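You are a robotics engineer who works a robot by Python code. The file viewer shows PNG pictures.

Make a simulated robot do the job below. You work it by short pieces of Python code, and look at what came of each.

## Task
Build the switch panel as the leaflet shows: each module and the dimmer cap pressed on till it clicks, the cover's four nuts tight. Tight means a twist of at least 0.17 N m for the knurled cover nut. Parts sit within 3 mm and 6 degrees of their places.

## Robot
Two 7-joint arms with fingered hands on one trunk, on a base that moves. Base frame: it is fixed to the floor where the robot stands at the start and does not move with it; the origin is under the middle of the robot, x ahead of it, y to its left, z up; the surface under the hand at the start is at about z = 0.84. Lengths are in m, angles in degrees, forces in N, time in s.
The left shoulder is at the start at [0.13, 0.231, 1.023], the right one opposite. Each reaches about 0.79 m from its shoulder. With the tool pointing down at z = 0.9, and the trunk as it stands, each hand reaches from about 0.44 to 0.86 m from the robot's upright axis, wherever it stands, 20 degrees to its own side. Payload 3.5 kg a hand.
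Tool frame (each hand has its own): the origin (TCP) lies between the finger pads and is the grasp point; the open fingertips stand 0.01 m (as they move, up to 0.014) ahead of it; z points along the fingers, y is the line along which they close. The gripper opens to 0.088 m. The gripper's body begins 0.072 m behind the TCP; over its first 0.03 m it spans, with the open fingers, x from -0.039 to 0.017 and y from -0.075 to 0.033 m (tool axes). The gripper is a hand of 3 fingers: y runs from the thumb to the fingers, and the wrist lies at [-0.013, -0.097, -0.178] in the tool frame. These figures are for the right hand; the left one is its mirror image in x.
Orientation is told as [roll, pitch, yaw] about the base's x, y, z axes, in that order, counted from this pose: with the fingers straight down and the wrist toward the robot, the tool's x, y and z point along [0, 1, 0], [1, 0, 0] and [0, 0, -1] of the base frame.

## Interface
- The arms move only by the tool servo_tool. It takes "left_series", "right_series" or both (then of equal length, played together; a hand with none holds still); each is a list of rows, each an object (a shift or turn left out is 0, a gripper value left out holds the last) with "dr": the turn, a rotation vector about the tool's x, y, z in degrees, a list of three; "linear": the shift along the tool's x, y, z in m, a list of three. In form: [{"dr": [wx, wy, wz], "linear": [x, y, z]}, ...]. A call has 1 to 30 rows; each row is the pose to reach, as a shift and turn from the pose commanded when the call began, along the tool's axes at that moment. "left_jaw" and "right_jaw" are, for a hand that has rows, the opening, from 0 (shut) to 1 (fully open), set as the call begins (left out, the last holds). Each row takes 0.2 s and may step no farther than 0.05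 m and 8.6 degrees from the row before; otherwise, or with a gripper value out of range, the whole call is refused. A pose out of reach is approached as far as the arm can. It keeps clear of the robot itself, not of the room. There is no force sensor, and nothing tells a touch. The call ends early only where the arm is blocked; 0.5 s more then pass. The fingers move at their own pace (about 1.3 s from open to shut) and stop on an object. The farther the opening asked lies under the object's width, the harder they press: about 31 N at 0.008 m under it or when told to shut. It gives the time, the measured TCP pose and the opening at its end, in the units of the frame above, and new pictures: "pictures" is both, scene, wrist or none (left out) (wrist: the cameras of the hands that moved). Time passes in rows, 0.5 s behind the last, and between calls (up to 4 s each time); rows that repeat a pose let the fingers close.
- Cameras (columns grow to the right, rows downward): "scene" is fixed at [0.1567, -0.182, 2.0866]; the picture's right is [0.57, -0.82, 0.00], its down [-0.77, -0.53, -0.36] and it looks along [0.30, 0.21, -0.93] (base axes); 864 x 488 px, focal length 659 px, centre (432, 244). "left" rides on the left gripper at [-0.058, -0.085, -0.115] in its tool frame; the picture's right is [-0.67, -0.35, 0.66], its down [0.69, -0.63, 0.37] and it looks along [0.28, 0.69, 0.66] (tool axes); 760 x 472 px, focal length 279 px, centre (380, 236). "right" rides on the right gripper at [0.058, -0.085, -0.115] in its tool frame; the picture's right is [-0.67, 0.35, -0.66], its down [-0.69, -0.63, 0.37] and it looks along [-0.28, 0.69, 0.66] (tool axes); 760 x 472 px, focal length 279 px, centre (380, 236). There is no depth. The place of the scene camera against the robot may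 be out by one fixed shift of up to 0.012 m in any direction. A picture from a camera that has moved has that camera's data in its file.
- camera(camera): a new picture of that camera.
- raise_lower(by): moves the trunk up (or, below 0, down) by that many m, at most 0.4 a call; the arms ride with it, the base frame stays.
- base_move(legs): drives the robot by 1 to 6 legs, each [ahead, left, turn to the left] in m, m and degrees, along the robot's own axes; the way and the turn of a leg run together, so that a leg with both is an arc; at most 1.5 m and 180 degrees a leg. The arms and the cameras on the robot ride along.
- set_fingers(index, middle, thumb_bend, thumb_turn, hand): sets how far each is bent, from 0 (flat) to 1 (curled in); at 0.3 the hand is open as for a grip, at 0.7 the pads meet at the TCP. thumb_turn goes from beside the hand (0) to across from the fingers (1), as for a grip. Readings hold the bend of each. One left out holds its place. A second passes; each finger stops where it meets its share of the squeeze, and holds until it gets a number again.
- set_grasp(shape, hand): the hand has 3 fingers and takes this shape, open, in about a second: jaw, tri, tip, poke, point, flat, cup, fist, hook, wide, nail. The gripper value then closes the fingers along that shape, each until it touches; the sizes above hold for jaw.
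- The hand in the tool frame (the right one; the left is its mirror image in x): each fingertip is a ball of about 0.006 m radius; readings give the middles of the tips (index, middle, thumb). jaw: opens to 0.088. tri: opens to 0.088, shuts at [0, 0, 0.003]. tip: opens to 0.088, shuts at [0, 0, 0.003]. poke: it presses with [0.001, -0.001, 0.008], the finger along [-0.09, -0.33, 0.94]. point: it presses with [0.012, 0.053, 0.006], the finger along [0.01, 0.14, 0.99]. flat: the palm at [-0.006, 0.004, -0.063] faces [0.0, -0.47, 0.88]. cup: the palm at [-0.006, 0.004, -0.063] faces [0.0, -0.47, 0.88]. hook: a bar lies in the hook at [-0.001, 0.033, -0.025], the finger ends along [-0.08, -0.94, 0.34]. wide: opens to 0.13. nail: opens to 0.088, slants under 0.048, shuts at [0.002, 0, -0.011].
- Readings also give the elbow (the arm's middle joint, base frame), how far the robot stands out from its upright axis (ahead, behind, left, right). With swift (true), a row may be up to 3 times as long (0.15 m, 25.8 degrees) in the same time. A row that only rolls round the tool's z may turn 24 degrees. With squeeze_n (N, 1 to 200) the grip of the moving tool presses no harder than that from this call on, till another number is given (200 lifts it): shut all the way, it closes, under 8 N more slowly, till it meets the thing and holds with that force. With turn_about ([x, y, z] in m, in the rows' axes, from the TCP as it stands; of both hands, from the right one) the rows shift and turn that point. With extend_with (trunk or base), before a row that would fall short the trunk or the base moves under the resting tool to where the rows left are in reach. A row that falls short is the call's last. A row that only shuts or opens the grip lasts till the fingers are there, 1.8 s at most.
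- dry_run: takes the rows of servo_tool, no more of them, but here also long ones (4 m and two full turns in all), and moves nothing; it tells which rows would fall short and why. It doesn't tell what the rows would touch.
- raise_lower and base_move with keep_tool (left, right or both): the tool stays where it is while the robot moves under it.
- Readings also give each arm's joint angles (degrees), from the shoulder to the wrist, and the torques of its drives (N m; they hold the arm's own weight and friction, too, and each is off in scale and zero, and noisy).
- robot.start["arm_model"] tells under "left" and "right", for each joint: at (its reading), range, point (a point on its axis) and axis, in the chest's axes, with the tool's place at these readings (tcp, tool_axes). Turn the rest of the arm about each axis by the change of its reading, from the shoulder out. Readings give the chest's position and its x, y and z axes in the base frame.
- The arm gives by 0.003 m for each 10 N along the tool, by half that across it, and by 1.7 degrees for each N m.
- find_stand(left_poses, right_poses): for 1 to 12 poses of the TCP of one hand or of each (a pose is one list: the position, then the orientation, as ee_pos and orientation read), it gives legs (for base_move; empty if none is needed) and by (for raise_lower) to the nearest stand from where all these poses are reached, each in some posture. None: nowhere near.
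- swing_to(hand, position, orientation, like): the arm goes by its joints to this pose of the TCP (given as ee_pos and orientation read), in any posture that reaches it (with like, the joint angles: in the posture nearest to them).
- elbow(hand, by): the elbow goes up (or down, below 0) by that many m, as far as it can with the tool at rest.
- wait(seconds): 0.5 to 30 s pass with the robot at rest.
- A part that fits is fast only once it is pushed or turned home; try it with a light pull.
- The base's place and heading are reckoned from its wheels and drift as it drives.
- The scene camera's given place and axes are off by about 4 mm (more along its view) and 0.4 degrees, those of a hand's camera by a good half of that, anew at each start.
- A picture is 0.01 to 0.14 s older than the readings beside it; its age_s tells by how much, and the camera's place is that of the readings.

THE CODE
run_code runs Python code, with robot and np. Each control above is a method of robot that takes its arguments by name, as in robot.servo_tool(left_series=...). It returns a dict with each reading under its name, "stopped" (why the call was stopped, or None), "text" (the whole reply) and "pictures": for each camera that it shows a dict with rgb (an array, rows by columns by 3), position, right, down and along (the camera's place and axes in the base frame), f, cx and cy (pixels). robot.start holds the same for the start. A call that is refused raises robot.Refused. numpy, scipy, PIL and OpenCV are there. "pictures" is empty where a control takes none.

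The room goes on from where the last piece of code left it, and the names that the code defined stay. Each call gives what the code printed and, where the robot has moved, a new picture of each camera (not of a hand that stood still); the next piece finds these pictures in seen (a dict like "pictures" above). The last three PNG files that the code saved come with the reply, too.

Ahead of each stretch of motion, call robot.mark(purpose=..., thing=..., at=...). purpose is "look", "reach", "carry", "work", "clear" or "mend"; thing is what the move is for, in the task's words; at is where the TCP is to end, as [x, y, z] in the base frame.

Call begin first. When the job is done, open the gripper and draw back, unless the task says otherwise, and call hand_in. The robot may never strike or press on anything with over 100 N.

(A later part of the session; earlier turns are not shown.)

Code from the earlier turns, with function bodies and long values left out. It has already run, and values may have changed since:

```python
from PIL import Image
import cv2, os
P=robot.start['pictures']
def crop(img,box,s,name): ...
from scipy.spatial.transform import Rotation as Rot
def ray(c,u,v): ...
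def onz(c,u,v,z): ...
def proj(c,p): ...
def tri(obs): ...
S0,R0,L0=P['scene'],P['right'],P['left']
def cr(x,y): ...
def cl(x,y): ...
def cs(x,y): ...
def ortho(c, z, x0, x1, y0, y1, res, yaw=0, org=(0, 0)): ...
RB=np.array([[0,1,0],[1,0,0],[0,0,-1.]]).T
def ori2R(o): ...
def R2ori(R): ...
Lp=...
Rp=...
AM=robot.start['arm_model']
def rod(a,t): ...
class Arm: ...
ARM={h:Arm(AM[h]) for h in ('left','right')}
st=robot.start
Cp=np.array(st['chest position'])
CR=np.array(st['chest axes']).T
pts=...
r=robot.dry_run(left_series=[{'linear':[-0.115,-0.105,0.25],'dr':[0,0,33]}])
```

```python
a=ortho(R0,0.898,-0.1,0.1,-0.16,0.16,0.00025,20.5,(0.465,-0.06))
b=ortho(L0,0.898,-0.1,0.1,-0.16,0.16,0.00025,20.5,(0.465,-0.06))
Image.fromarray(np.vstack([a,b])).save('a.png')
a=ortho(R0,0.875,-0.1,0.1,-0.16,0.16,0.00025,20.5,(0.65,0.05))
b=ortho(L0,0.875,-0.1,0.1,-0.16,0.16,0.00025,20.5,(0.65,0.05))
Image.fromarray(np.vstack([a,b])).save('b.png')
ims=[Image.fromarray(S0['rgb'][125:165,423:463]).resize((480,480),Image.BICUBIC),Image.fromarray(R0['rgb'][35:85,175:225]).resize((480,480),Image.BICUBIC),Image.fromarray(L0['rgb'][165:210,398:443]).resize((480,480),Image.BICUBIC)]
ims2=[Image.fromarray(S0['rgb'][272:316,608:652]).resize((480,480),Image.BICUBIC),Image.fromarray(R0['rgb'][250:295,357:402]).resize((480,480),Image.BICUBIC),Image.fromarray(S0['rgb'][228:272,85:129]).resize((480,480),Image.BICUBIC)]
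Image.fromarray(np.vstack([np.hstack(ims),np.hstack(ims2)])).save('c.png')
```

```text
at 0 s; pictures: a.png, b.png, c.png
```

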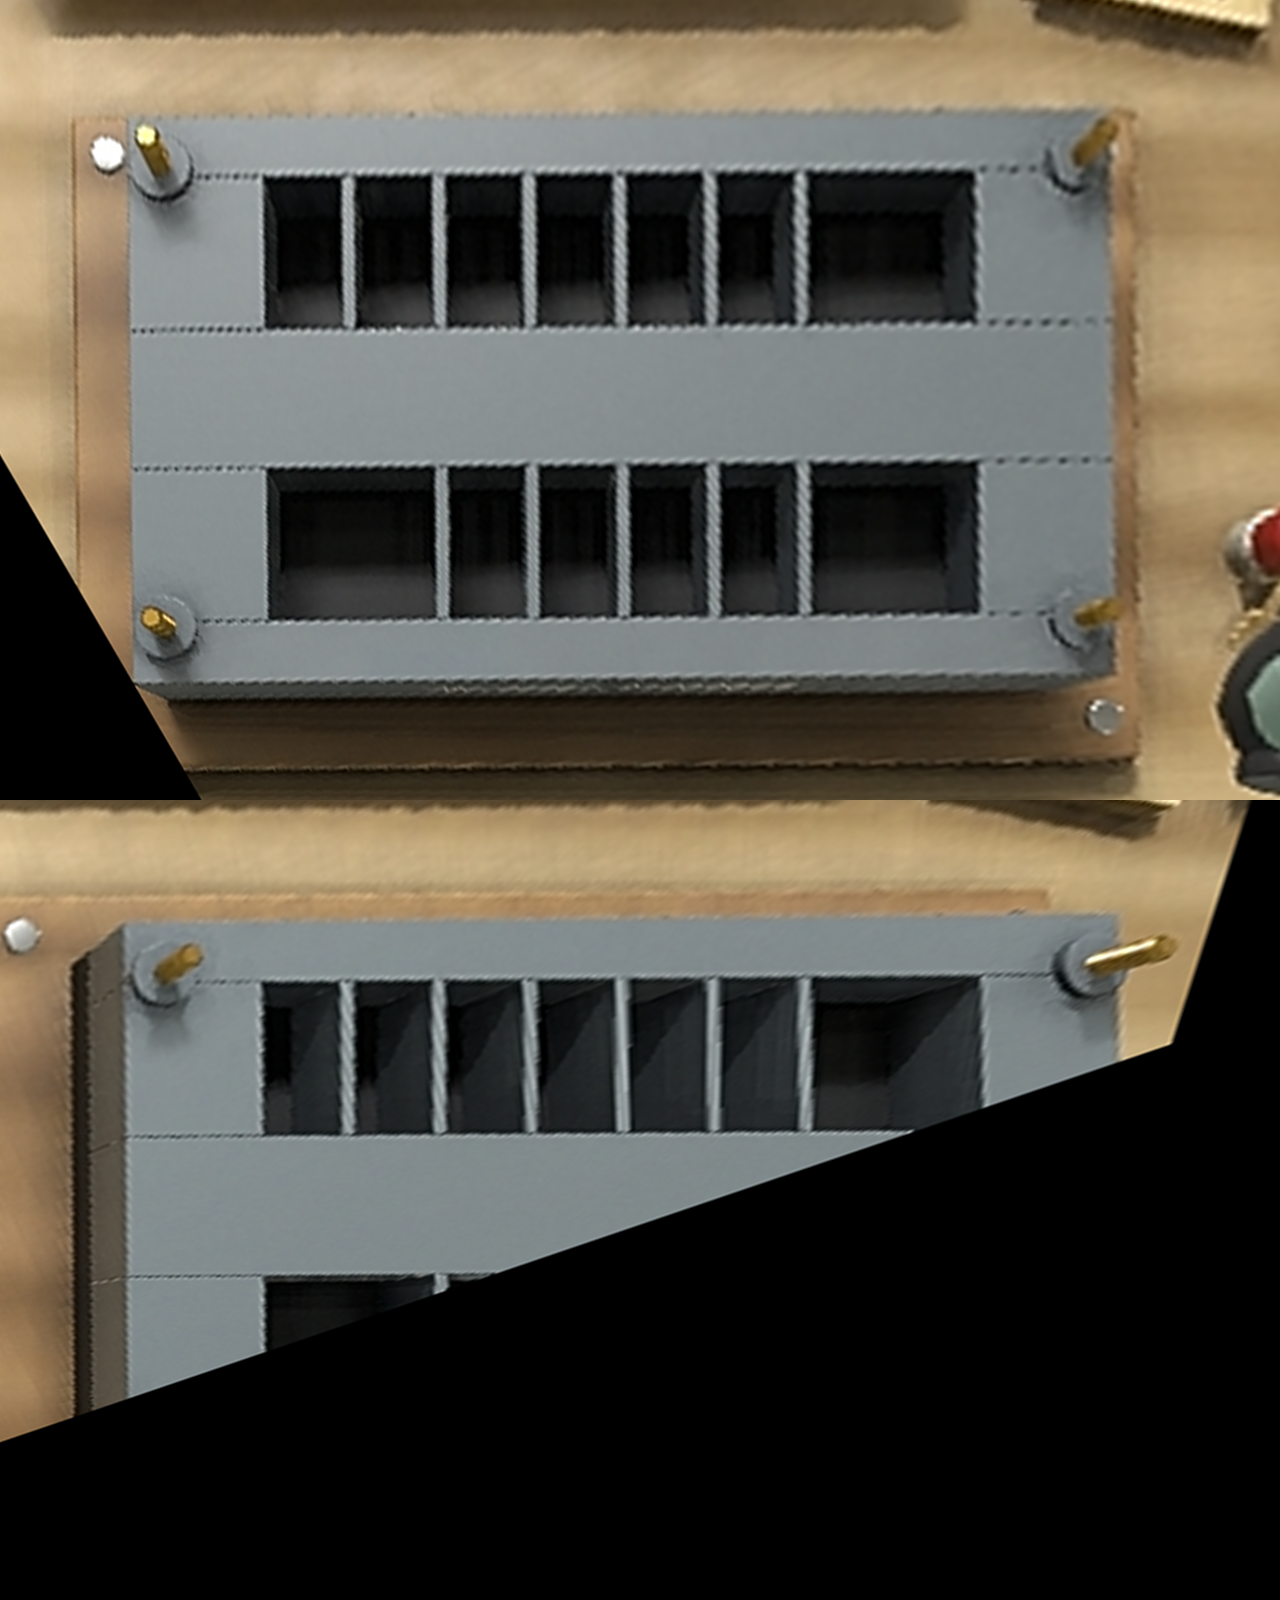

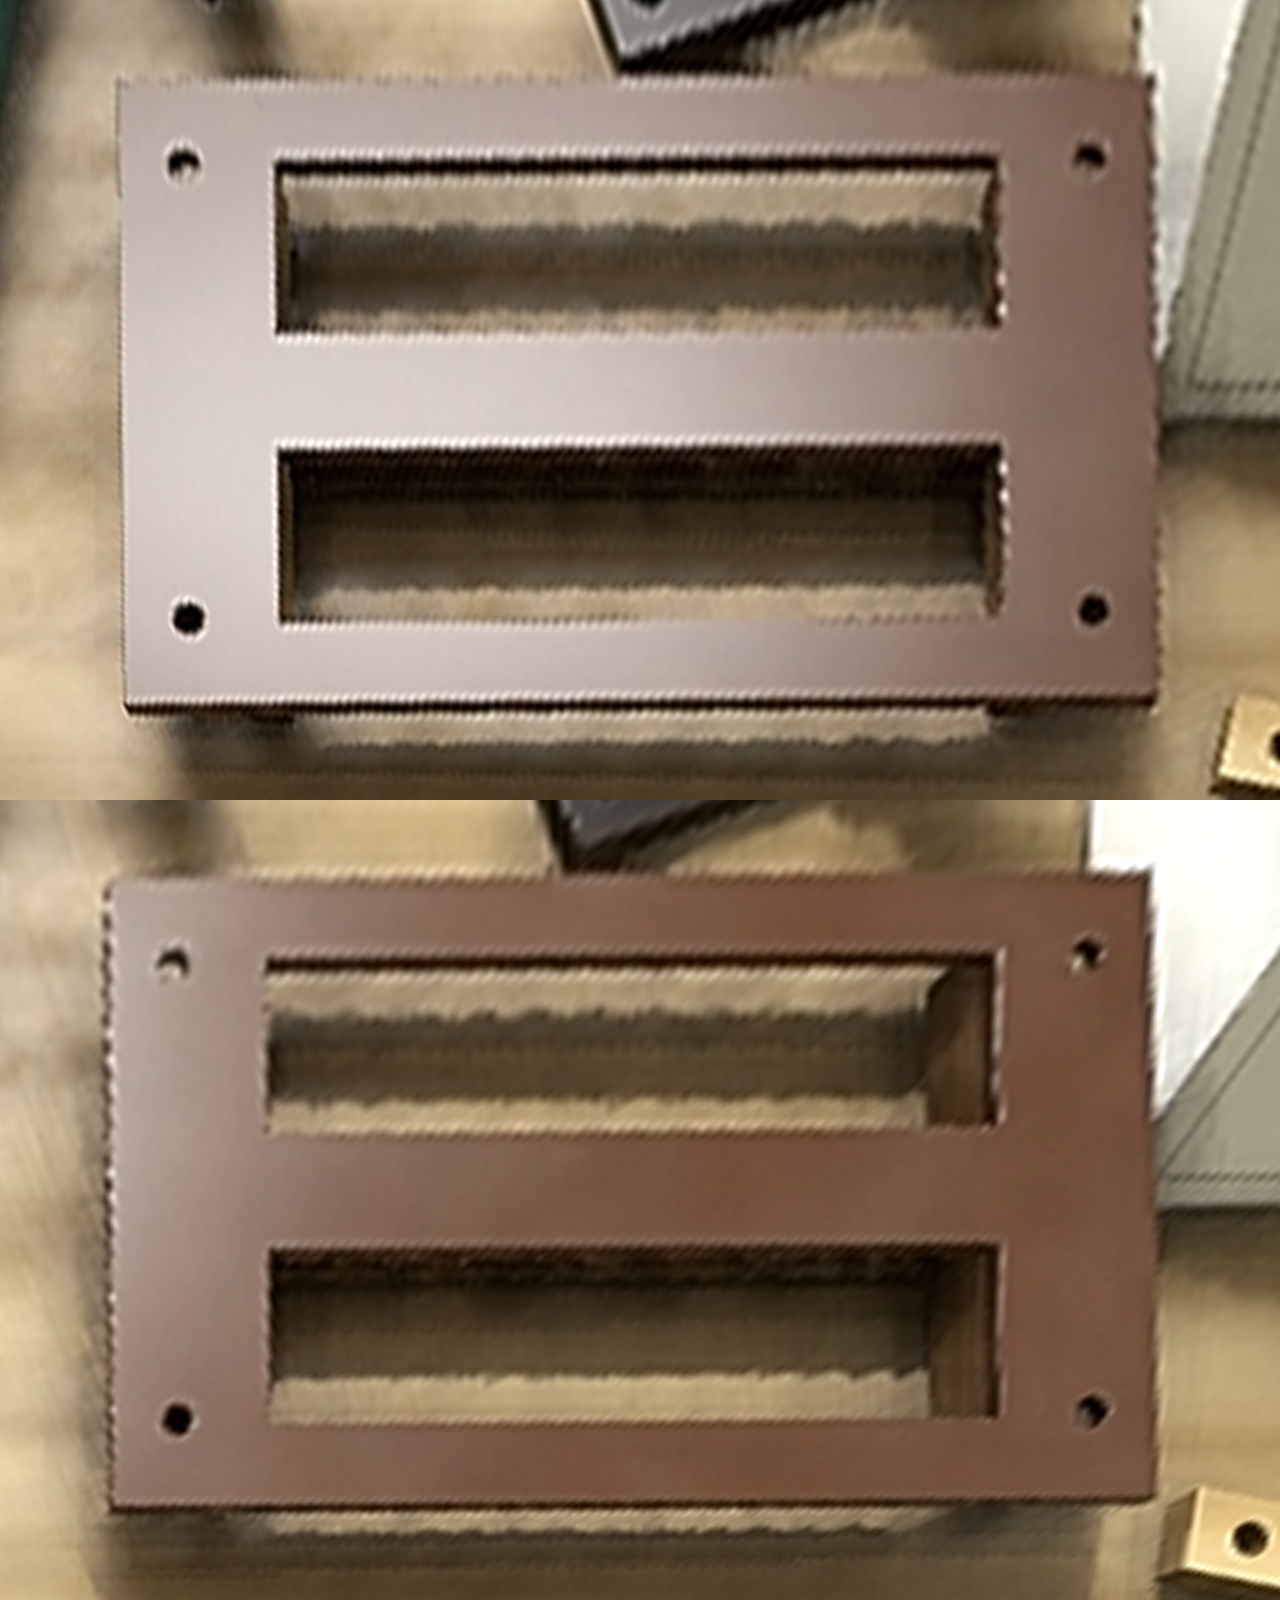

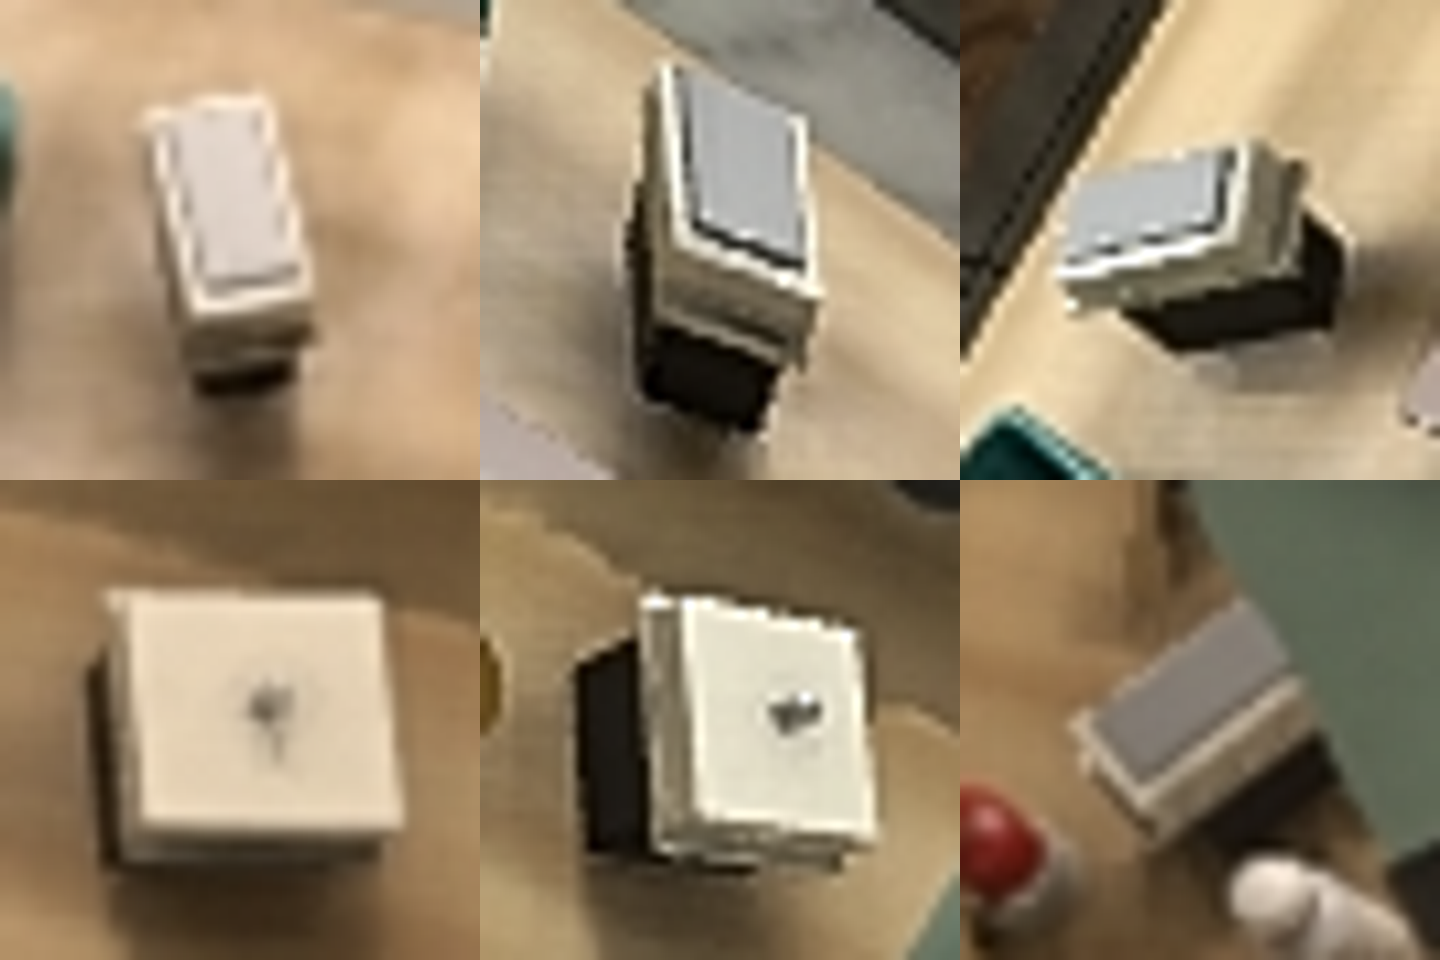

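```python
import time,copy,pickle
fr=lambda x,y:(R0,175+(x-480)/9.6,35+y/9.6)
fl=lambda x,y:(L0,398+(x-960)/10.667,165+y/10.667)
for n,o in dict(NL=[fr(672,247),fl(1232,235)],NR=[fr(822,297),fl(1250,143)],FL=[fr(665,62),fl(1055,275)]).items(): print(n,*tri(o))
print('bottom NL',*tri([fr(645,397),fl(1335,322)]))
for x,y in ((153,108),(270,93),(313,298),(188,318)): print(onz(S0,423+x/12,125+y/12,0.88))

STATE={'last':robot.start}
CMD={h:(np.array(st[h+'_ee_pos']),ori2R(st[h+'_orientation'])) for h in ('left','right')}
LOG=[]
def meas(h,r=None):
    r=r or STATE['last']; return np.array(r[h+'_ee_pos']),ori2R(r[h+'_orientation'])
def Ry(yaw,pitch=0,roll=0):
    # pitch/roll about the yawed axes
    return Rot.from_euler('z',yaw,degrees=True).as_matrix()@Rot.from_euler('xy',[roll,pitch],degrees=True).as_matrix()@RB
def plan(p0,R0_,wps,v=0.045,w=7.5,blend=0.04,acc=0.018,vend=None):
    # wps: list of (p,R or None); returns list of (p,R) rows on a rounded path with eased speed
    P_=[np.array(p0,float)]+[np.array(a[0],float) for a in wps]
    Rs=[R0_]
    for a in wps: Rs.append(a[1] if a[1] is not None else Rs[-1])
    n=len(P_)-1
    dr=[Rot.from_matrix(Rs[i+1]@Rs[i].T).as_rotvec() for i in range(n)]
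    Ls=[max(np.linalg.norm(P_[i+1]-P_[i]),np.degrees(np.linalg.norm(dr[i]))/w*v,1e-6) for i in range(n)]
    S=np.r_[0,np.cumsum(Ls)]
    def lin(s):
        i=min(max(np.searchsorted(S,s)-1,0),n-1);t=np.clip((s-S[i])/Ls[i],0,1)
        return P_[i]+t*(P_[i+1]-P_[i]),Rot.from_rotvec(dr[i]*t).as_matrix()@Rs[i]
    def at(s):
        p,R=lin(s)
        for i in range(1,n):
            b=min(blend,Ls[i-1]*0.5,Ls[i]*0.5)
            if abs(s-S[i])<b:
                t=(s-S[i]+b)/(2*b);a=lin(S[i]-b)[0];c=lin(S[i]+b)[0]
                p=(1-t)**2*a+2*t*(1-t)*P_[i]+t*t*c
        return p,R
    T=S[-1];N=1
    while True:
        k=np.arange(N);sp=np.minimum(np.minimum((k+0.7)*acc,(N-k-0.3)*(vend or acc)),v)
        if sp.sum()>=T:break
        N+=1
    return [at(s) for s in np.cumsum(sp)*T/sp.sum()]
def rows(h,poses):
    p0,R0_=CMD[h]
    return [{'linear':(R0_.T@(p-p0)).tolist(),'dr':np.degrees(Rot.from_matrix(R0_.T@R).as_rotvec()).tolist()} for p,R in poses]
def brief(r,hs=('left','right')):
    for h in hs:
        p,R=meas(h,r)
        print(h,'t',r['t'],'pos',p,'ori',r[h+'_orientation'],'w',r[h+'_width'],'err mm',np.round((p-CMD[h][0])*1000,1),'q',r[h+'_joint angles'])
    if r['stopped']: print('STOPPED',r['stopped'])
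def run(left=None,right=None,lj=None,rj=None,dry=False,quiet=False,**kw):
    ser={'left':left,'right':right};ser={h:list(s) for h,s in ser.items() if s is not None}
    N=max(len(s) for s in ser.values())
    for s in ser.values(): s+= [s[-1]]*(N-len(s))
    args={h+'_series':rows(h,s) for h,s in ser.items()}
    if dry:
        r=robot.dry_run(**args);print(N,'rows;',r['text']);return r
    if lj is not None: args['left_jaw']=float(lj)
    if rj is not None: args['right_jaw']=float(rj)
    r=robot.servo_tool(**args,**kw)
    STATE['last']=r
    for h,s in ser.items(): CMD[h]=s[-1]
    LOG.append({k:v for k,v in r.items() if k!='pictures'})
    if not quiet: brief(r,ser.keys())
    extra=[l for l in r['text'].split('\n') if not any(l.startswith(a) for a in ('t:','left_','right_','trunk travel','robot x','stands out','chest '))]
    if extra: print('\n'.join(extra))
    return r
def to(h,*wps,**k): return plan(*CMD[h],list(wps),**k)
```

```text
NL [0.7266 0.2021 0.8838] [array([ 0.4, -0.5]), array([0.4, 0.3])]
NR [0.7445 0.1894 0.8813] [array([-0.1,  0.1]), array([-0.1, -0.1])]
FL [0.7549 0.2309 0.8838] [array([-0.,  0.]), array([-0., -0.])]
bottom NL [0.7291 0.2019 0.849 ] [array([-0.,  0.]), array([-0., -0.])]
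[0.7509 0.2214 0.88  ]
[0.765  0.2062 0.88  ]
[0.7356 0.177  0.88  ]
[0.72   0.1926 0.88  ]
at 0 s; pictures: none, as the robot has not moved
```

```python
tr=to('left',([0.70,0.205,1.03],Ry(40)),([0.748,0.211,0.95],Ry(44)))
run(left=tr,dry=True)
run(left=[tr[-1],(np.array([0.75,0.211,0.87]),Ry(44)),(np.array([0.73,0.2,0.99]),Ry(44)),(np.array([0.44,-0.08,0.99]),Ry(21)),(np.array([0.44,-0.08,0.895]),Ry(21))],dry=True)
run(left=[tr[-1],(np.array([0.75,0.211,0.87]),Ry(44)),(np.array([0.73,0.2,0.99]),Ry(44)),(np.array([0.415,-0.02,0.99]),Ry(21)),(np.array([0.415,-0.02,0.895]),Ry(21))],dry=True)
```

```text
11 rows; every row is in reach
left fingertips at the last pose, as now bent (base frame): [[0.786, 0.241, 0.949], [0.777, 0.251, 0.948], [0.711, 0.176, 0.95]]
5 rows; left hand would fall short: row 4, 5 (row 4: the arm would meet the other arm; short by 0.073 m and 5.0 degrees; another posture of the arm reaches the last pose; with extend_with the robot looks for a place from which the rows are in reach)
left fingertips at the last pose, as now bent (base frame): [[0.486, -0.068, 0.894], [0.482, -0.054, 0.893], [0.392, -0.098, 0.895]]
5 rows; every row is in reach
left fingertips at the last pose, as now bent (base frame): [[0.461, -0.008, 0.894], [0.457, 0.006, 0.893], [0.367, -0.038, 0.895]]
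at 0 s; pictures: scene
```

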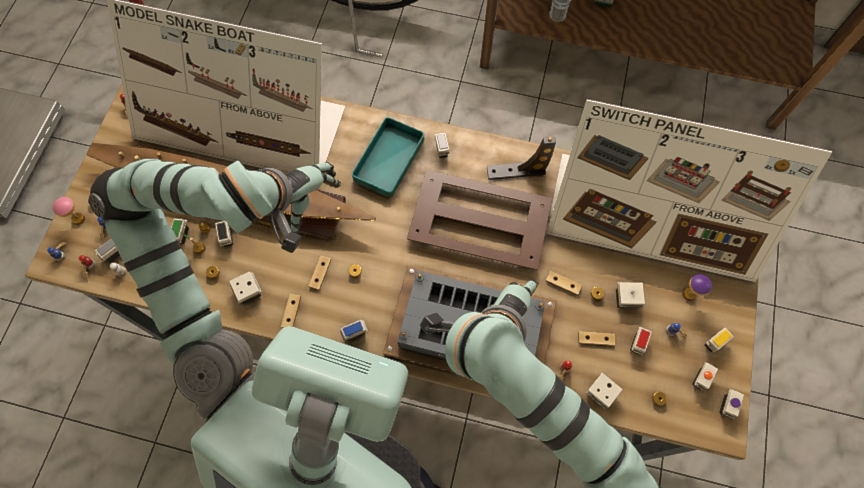

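```python
print(onz(S0,643,338,0.88))
VIEWS=[]
def keep(tag,pics=None):
    pics=pics or seen
    out={}
    for k,c in pics.items():
        c=dict(c);c['name']=k;c['tag']=tag
        if k!='scene':
            c['tcp']=meas(k)
            c['tips']=np.array(STATE['last'][k+'_fingertips'])
        VIEWS.append(c);out[k]=c
    return out
def snap(tag,*names):
    pics={}
    for n in names:
        r=robot.camera(camera=n);pics[n]=r['pictures'][n]
    return keep(tag,pics)
V0=keep('start',P)
trR=to('right',([0.57,-0.30,1.04],Ry(8)),([0.603,-0.332,0.95],Ry(10)))
robot.mark(purpose='reach',thing='far module and red switch module',at=[0.748,0.211,0.95])
r=run(left=tr,right=trR,lj=0.75,rj=0.75)
```

```text
[ 0.6126 -0.3437  0.88  ]
left t 3.5 pos [0.7456 0.2089 0.9506] ori [0.1, 0.1, 43.9] w 0.0661 err mm [-2.4 -2.1  0.6] q [112.8, 42.3, -68.0, 53.6, 94.5, -115.6, 113.6]
right t 3.5 pos [ 0.6005 -0.3323  0.9504] ori [-0.1, -0.1, 9.9] w 0.0659 err mm [-2.5 -0.3  0.4] q [106.7, 94.6, -73.9, 103.6, -109.9, 72.6, -172.1]
left joints allow a turn about the tool's z of: [100.0, -20.0]
right joints allow a turn about the tool's z of: [170.0, 0.0]
at 3 s; pictures: scene, right, left
```

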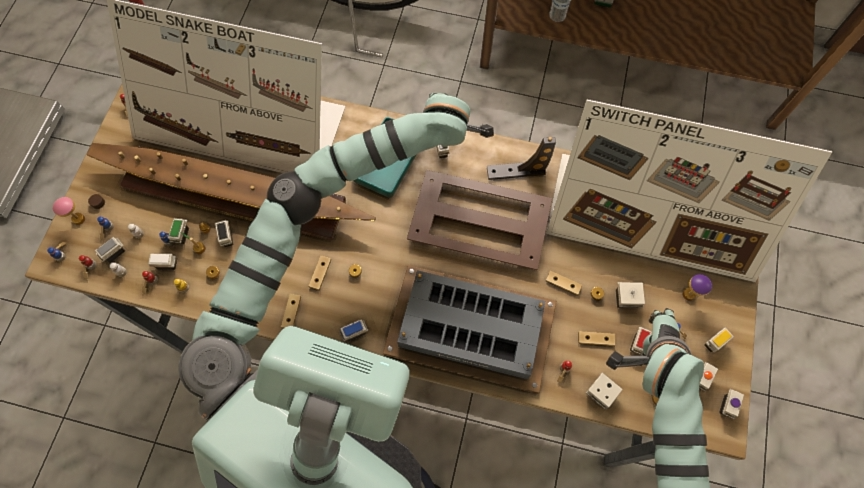

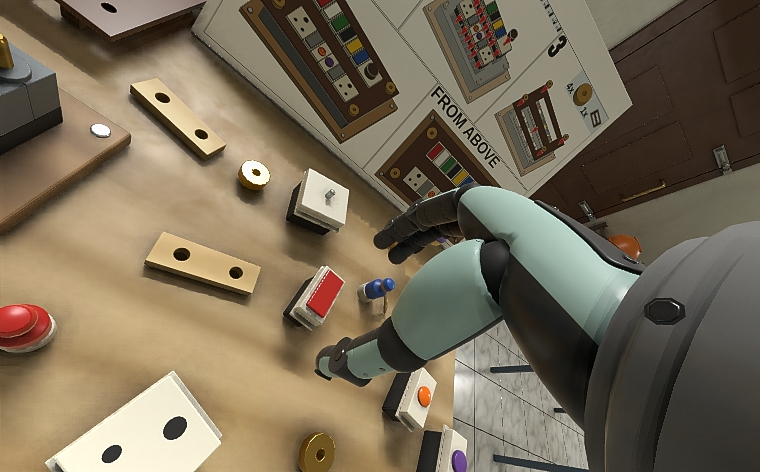

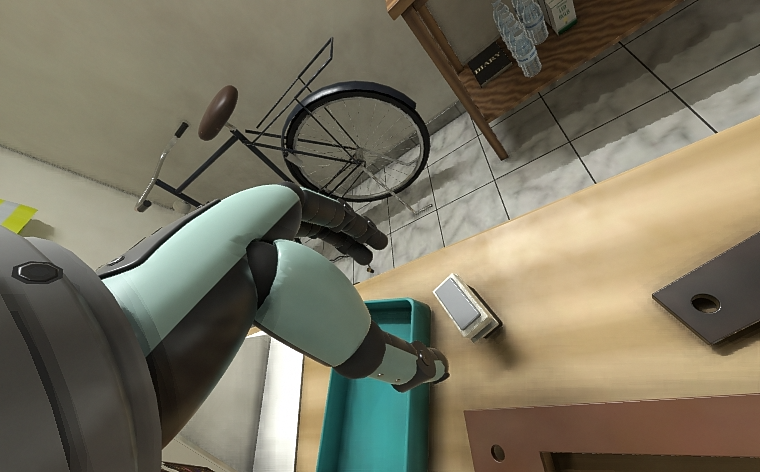

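```python
print(r['text'])
V1=snap('hover1','scene','left','right')
crop(V1['scene']['rgb'],(20,160,280,330),6,'a.png')
crop(V1['right']['rgb'],(220,0,640,220),4,'b.png')
ims=[Image.fromarray(V1['right']['rgb'][255:335,272:352]).resize((640,640),Image.BICUBIC),Image.fromarray(V1['right']['rgb'][160:240,278:358]).resize((640,640),Image.BICUBIC),Image.fromarray(V1['left']['rgb'][267:347,428:508]).resize((640,640),Image.BICUBIC),Image.fromarray(V1['right']['rgb'][135:215,215:295]).resize((640,640),Image.BICUBIC)]
Image.fromarray(np.vstack([np.hstack(ims[:2]),np.hstack(ims[2:])])).save('c.png')
rr=robot.camera(camera='left');print(rr['text'])
```

```text
t: 3.5
left_ee_pos: [0.7456, 0.2089, 0.9506]
left_orientation: [0.1, 0.1, 43.9]
left_width: 0.0661
left_shape: jaw
left_bend: [0.4, 0.4, 0.4, 0.99]
left_fingertips: [[-0.0049, 0.0392, 0.004], [0.0092, 0.039, 0.0029], [0.0009, -0.0394, 0.0032]]
left_joint angles: [112.8, 42.3, -68.0, 53.6, 94.5, -115.6, 113.6]
left_joint torques: [22.13, 5.45, 6.51, -0.04, -0.29, -0.14, -0.03]
left_elbow: [0.4244, 0.2983, 1.0704]
right_ee_pos: [0.6005, -0.3323, 0.9504]
right_orientation: [-0.1, -0.1, 9.9]
right_width: 0.0659
right_shape: jaw
right_bend: [0.4, 0.4, 0.4, 0.99]
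right_fingertips: [[0.0052, 0.0391, 0.0036], [-0.0089, 0.0389, 0.0031], [-0.0002, -0.0398, 0.0029]]
right_joint angles: [106.7, 94.6, -73.9, 103.6, -109.9, 72.6, -172.1]
right_joint torques: [10.62, 1.74, 3.96, -2.19, -0.02, -0.3, 0.01]
right_elbow: [0.2507, -0.4946, 1.0983]
left joints allow a turn about the tool's z of: [100.0, -20.0]
right joints allow a turn about the tool's z of: [170.0, 0.0]
trunk travel left (down, up): [-0.1, 0.355]
robot x, y, heading: [0.0046, 0.0004, -0.0]
stands out: [0.792, 0.241, 0.363, 0.57]
chest position: [0.073, -0.001, 1.0077]
chest axes: [[0.9447, 0.0003, -0.328], [0.0, 1.0, 0.0008], [0.328, -0.0008, 0.9447]]
taken
at 3 s; pictures: a.png, b.png, c.png
```

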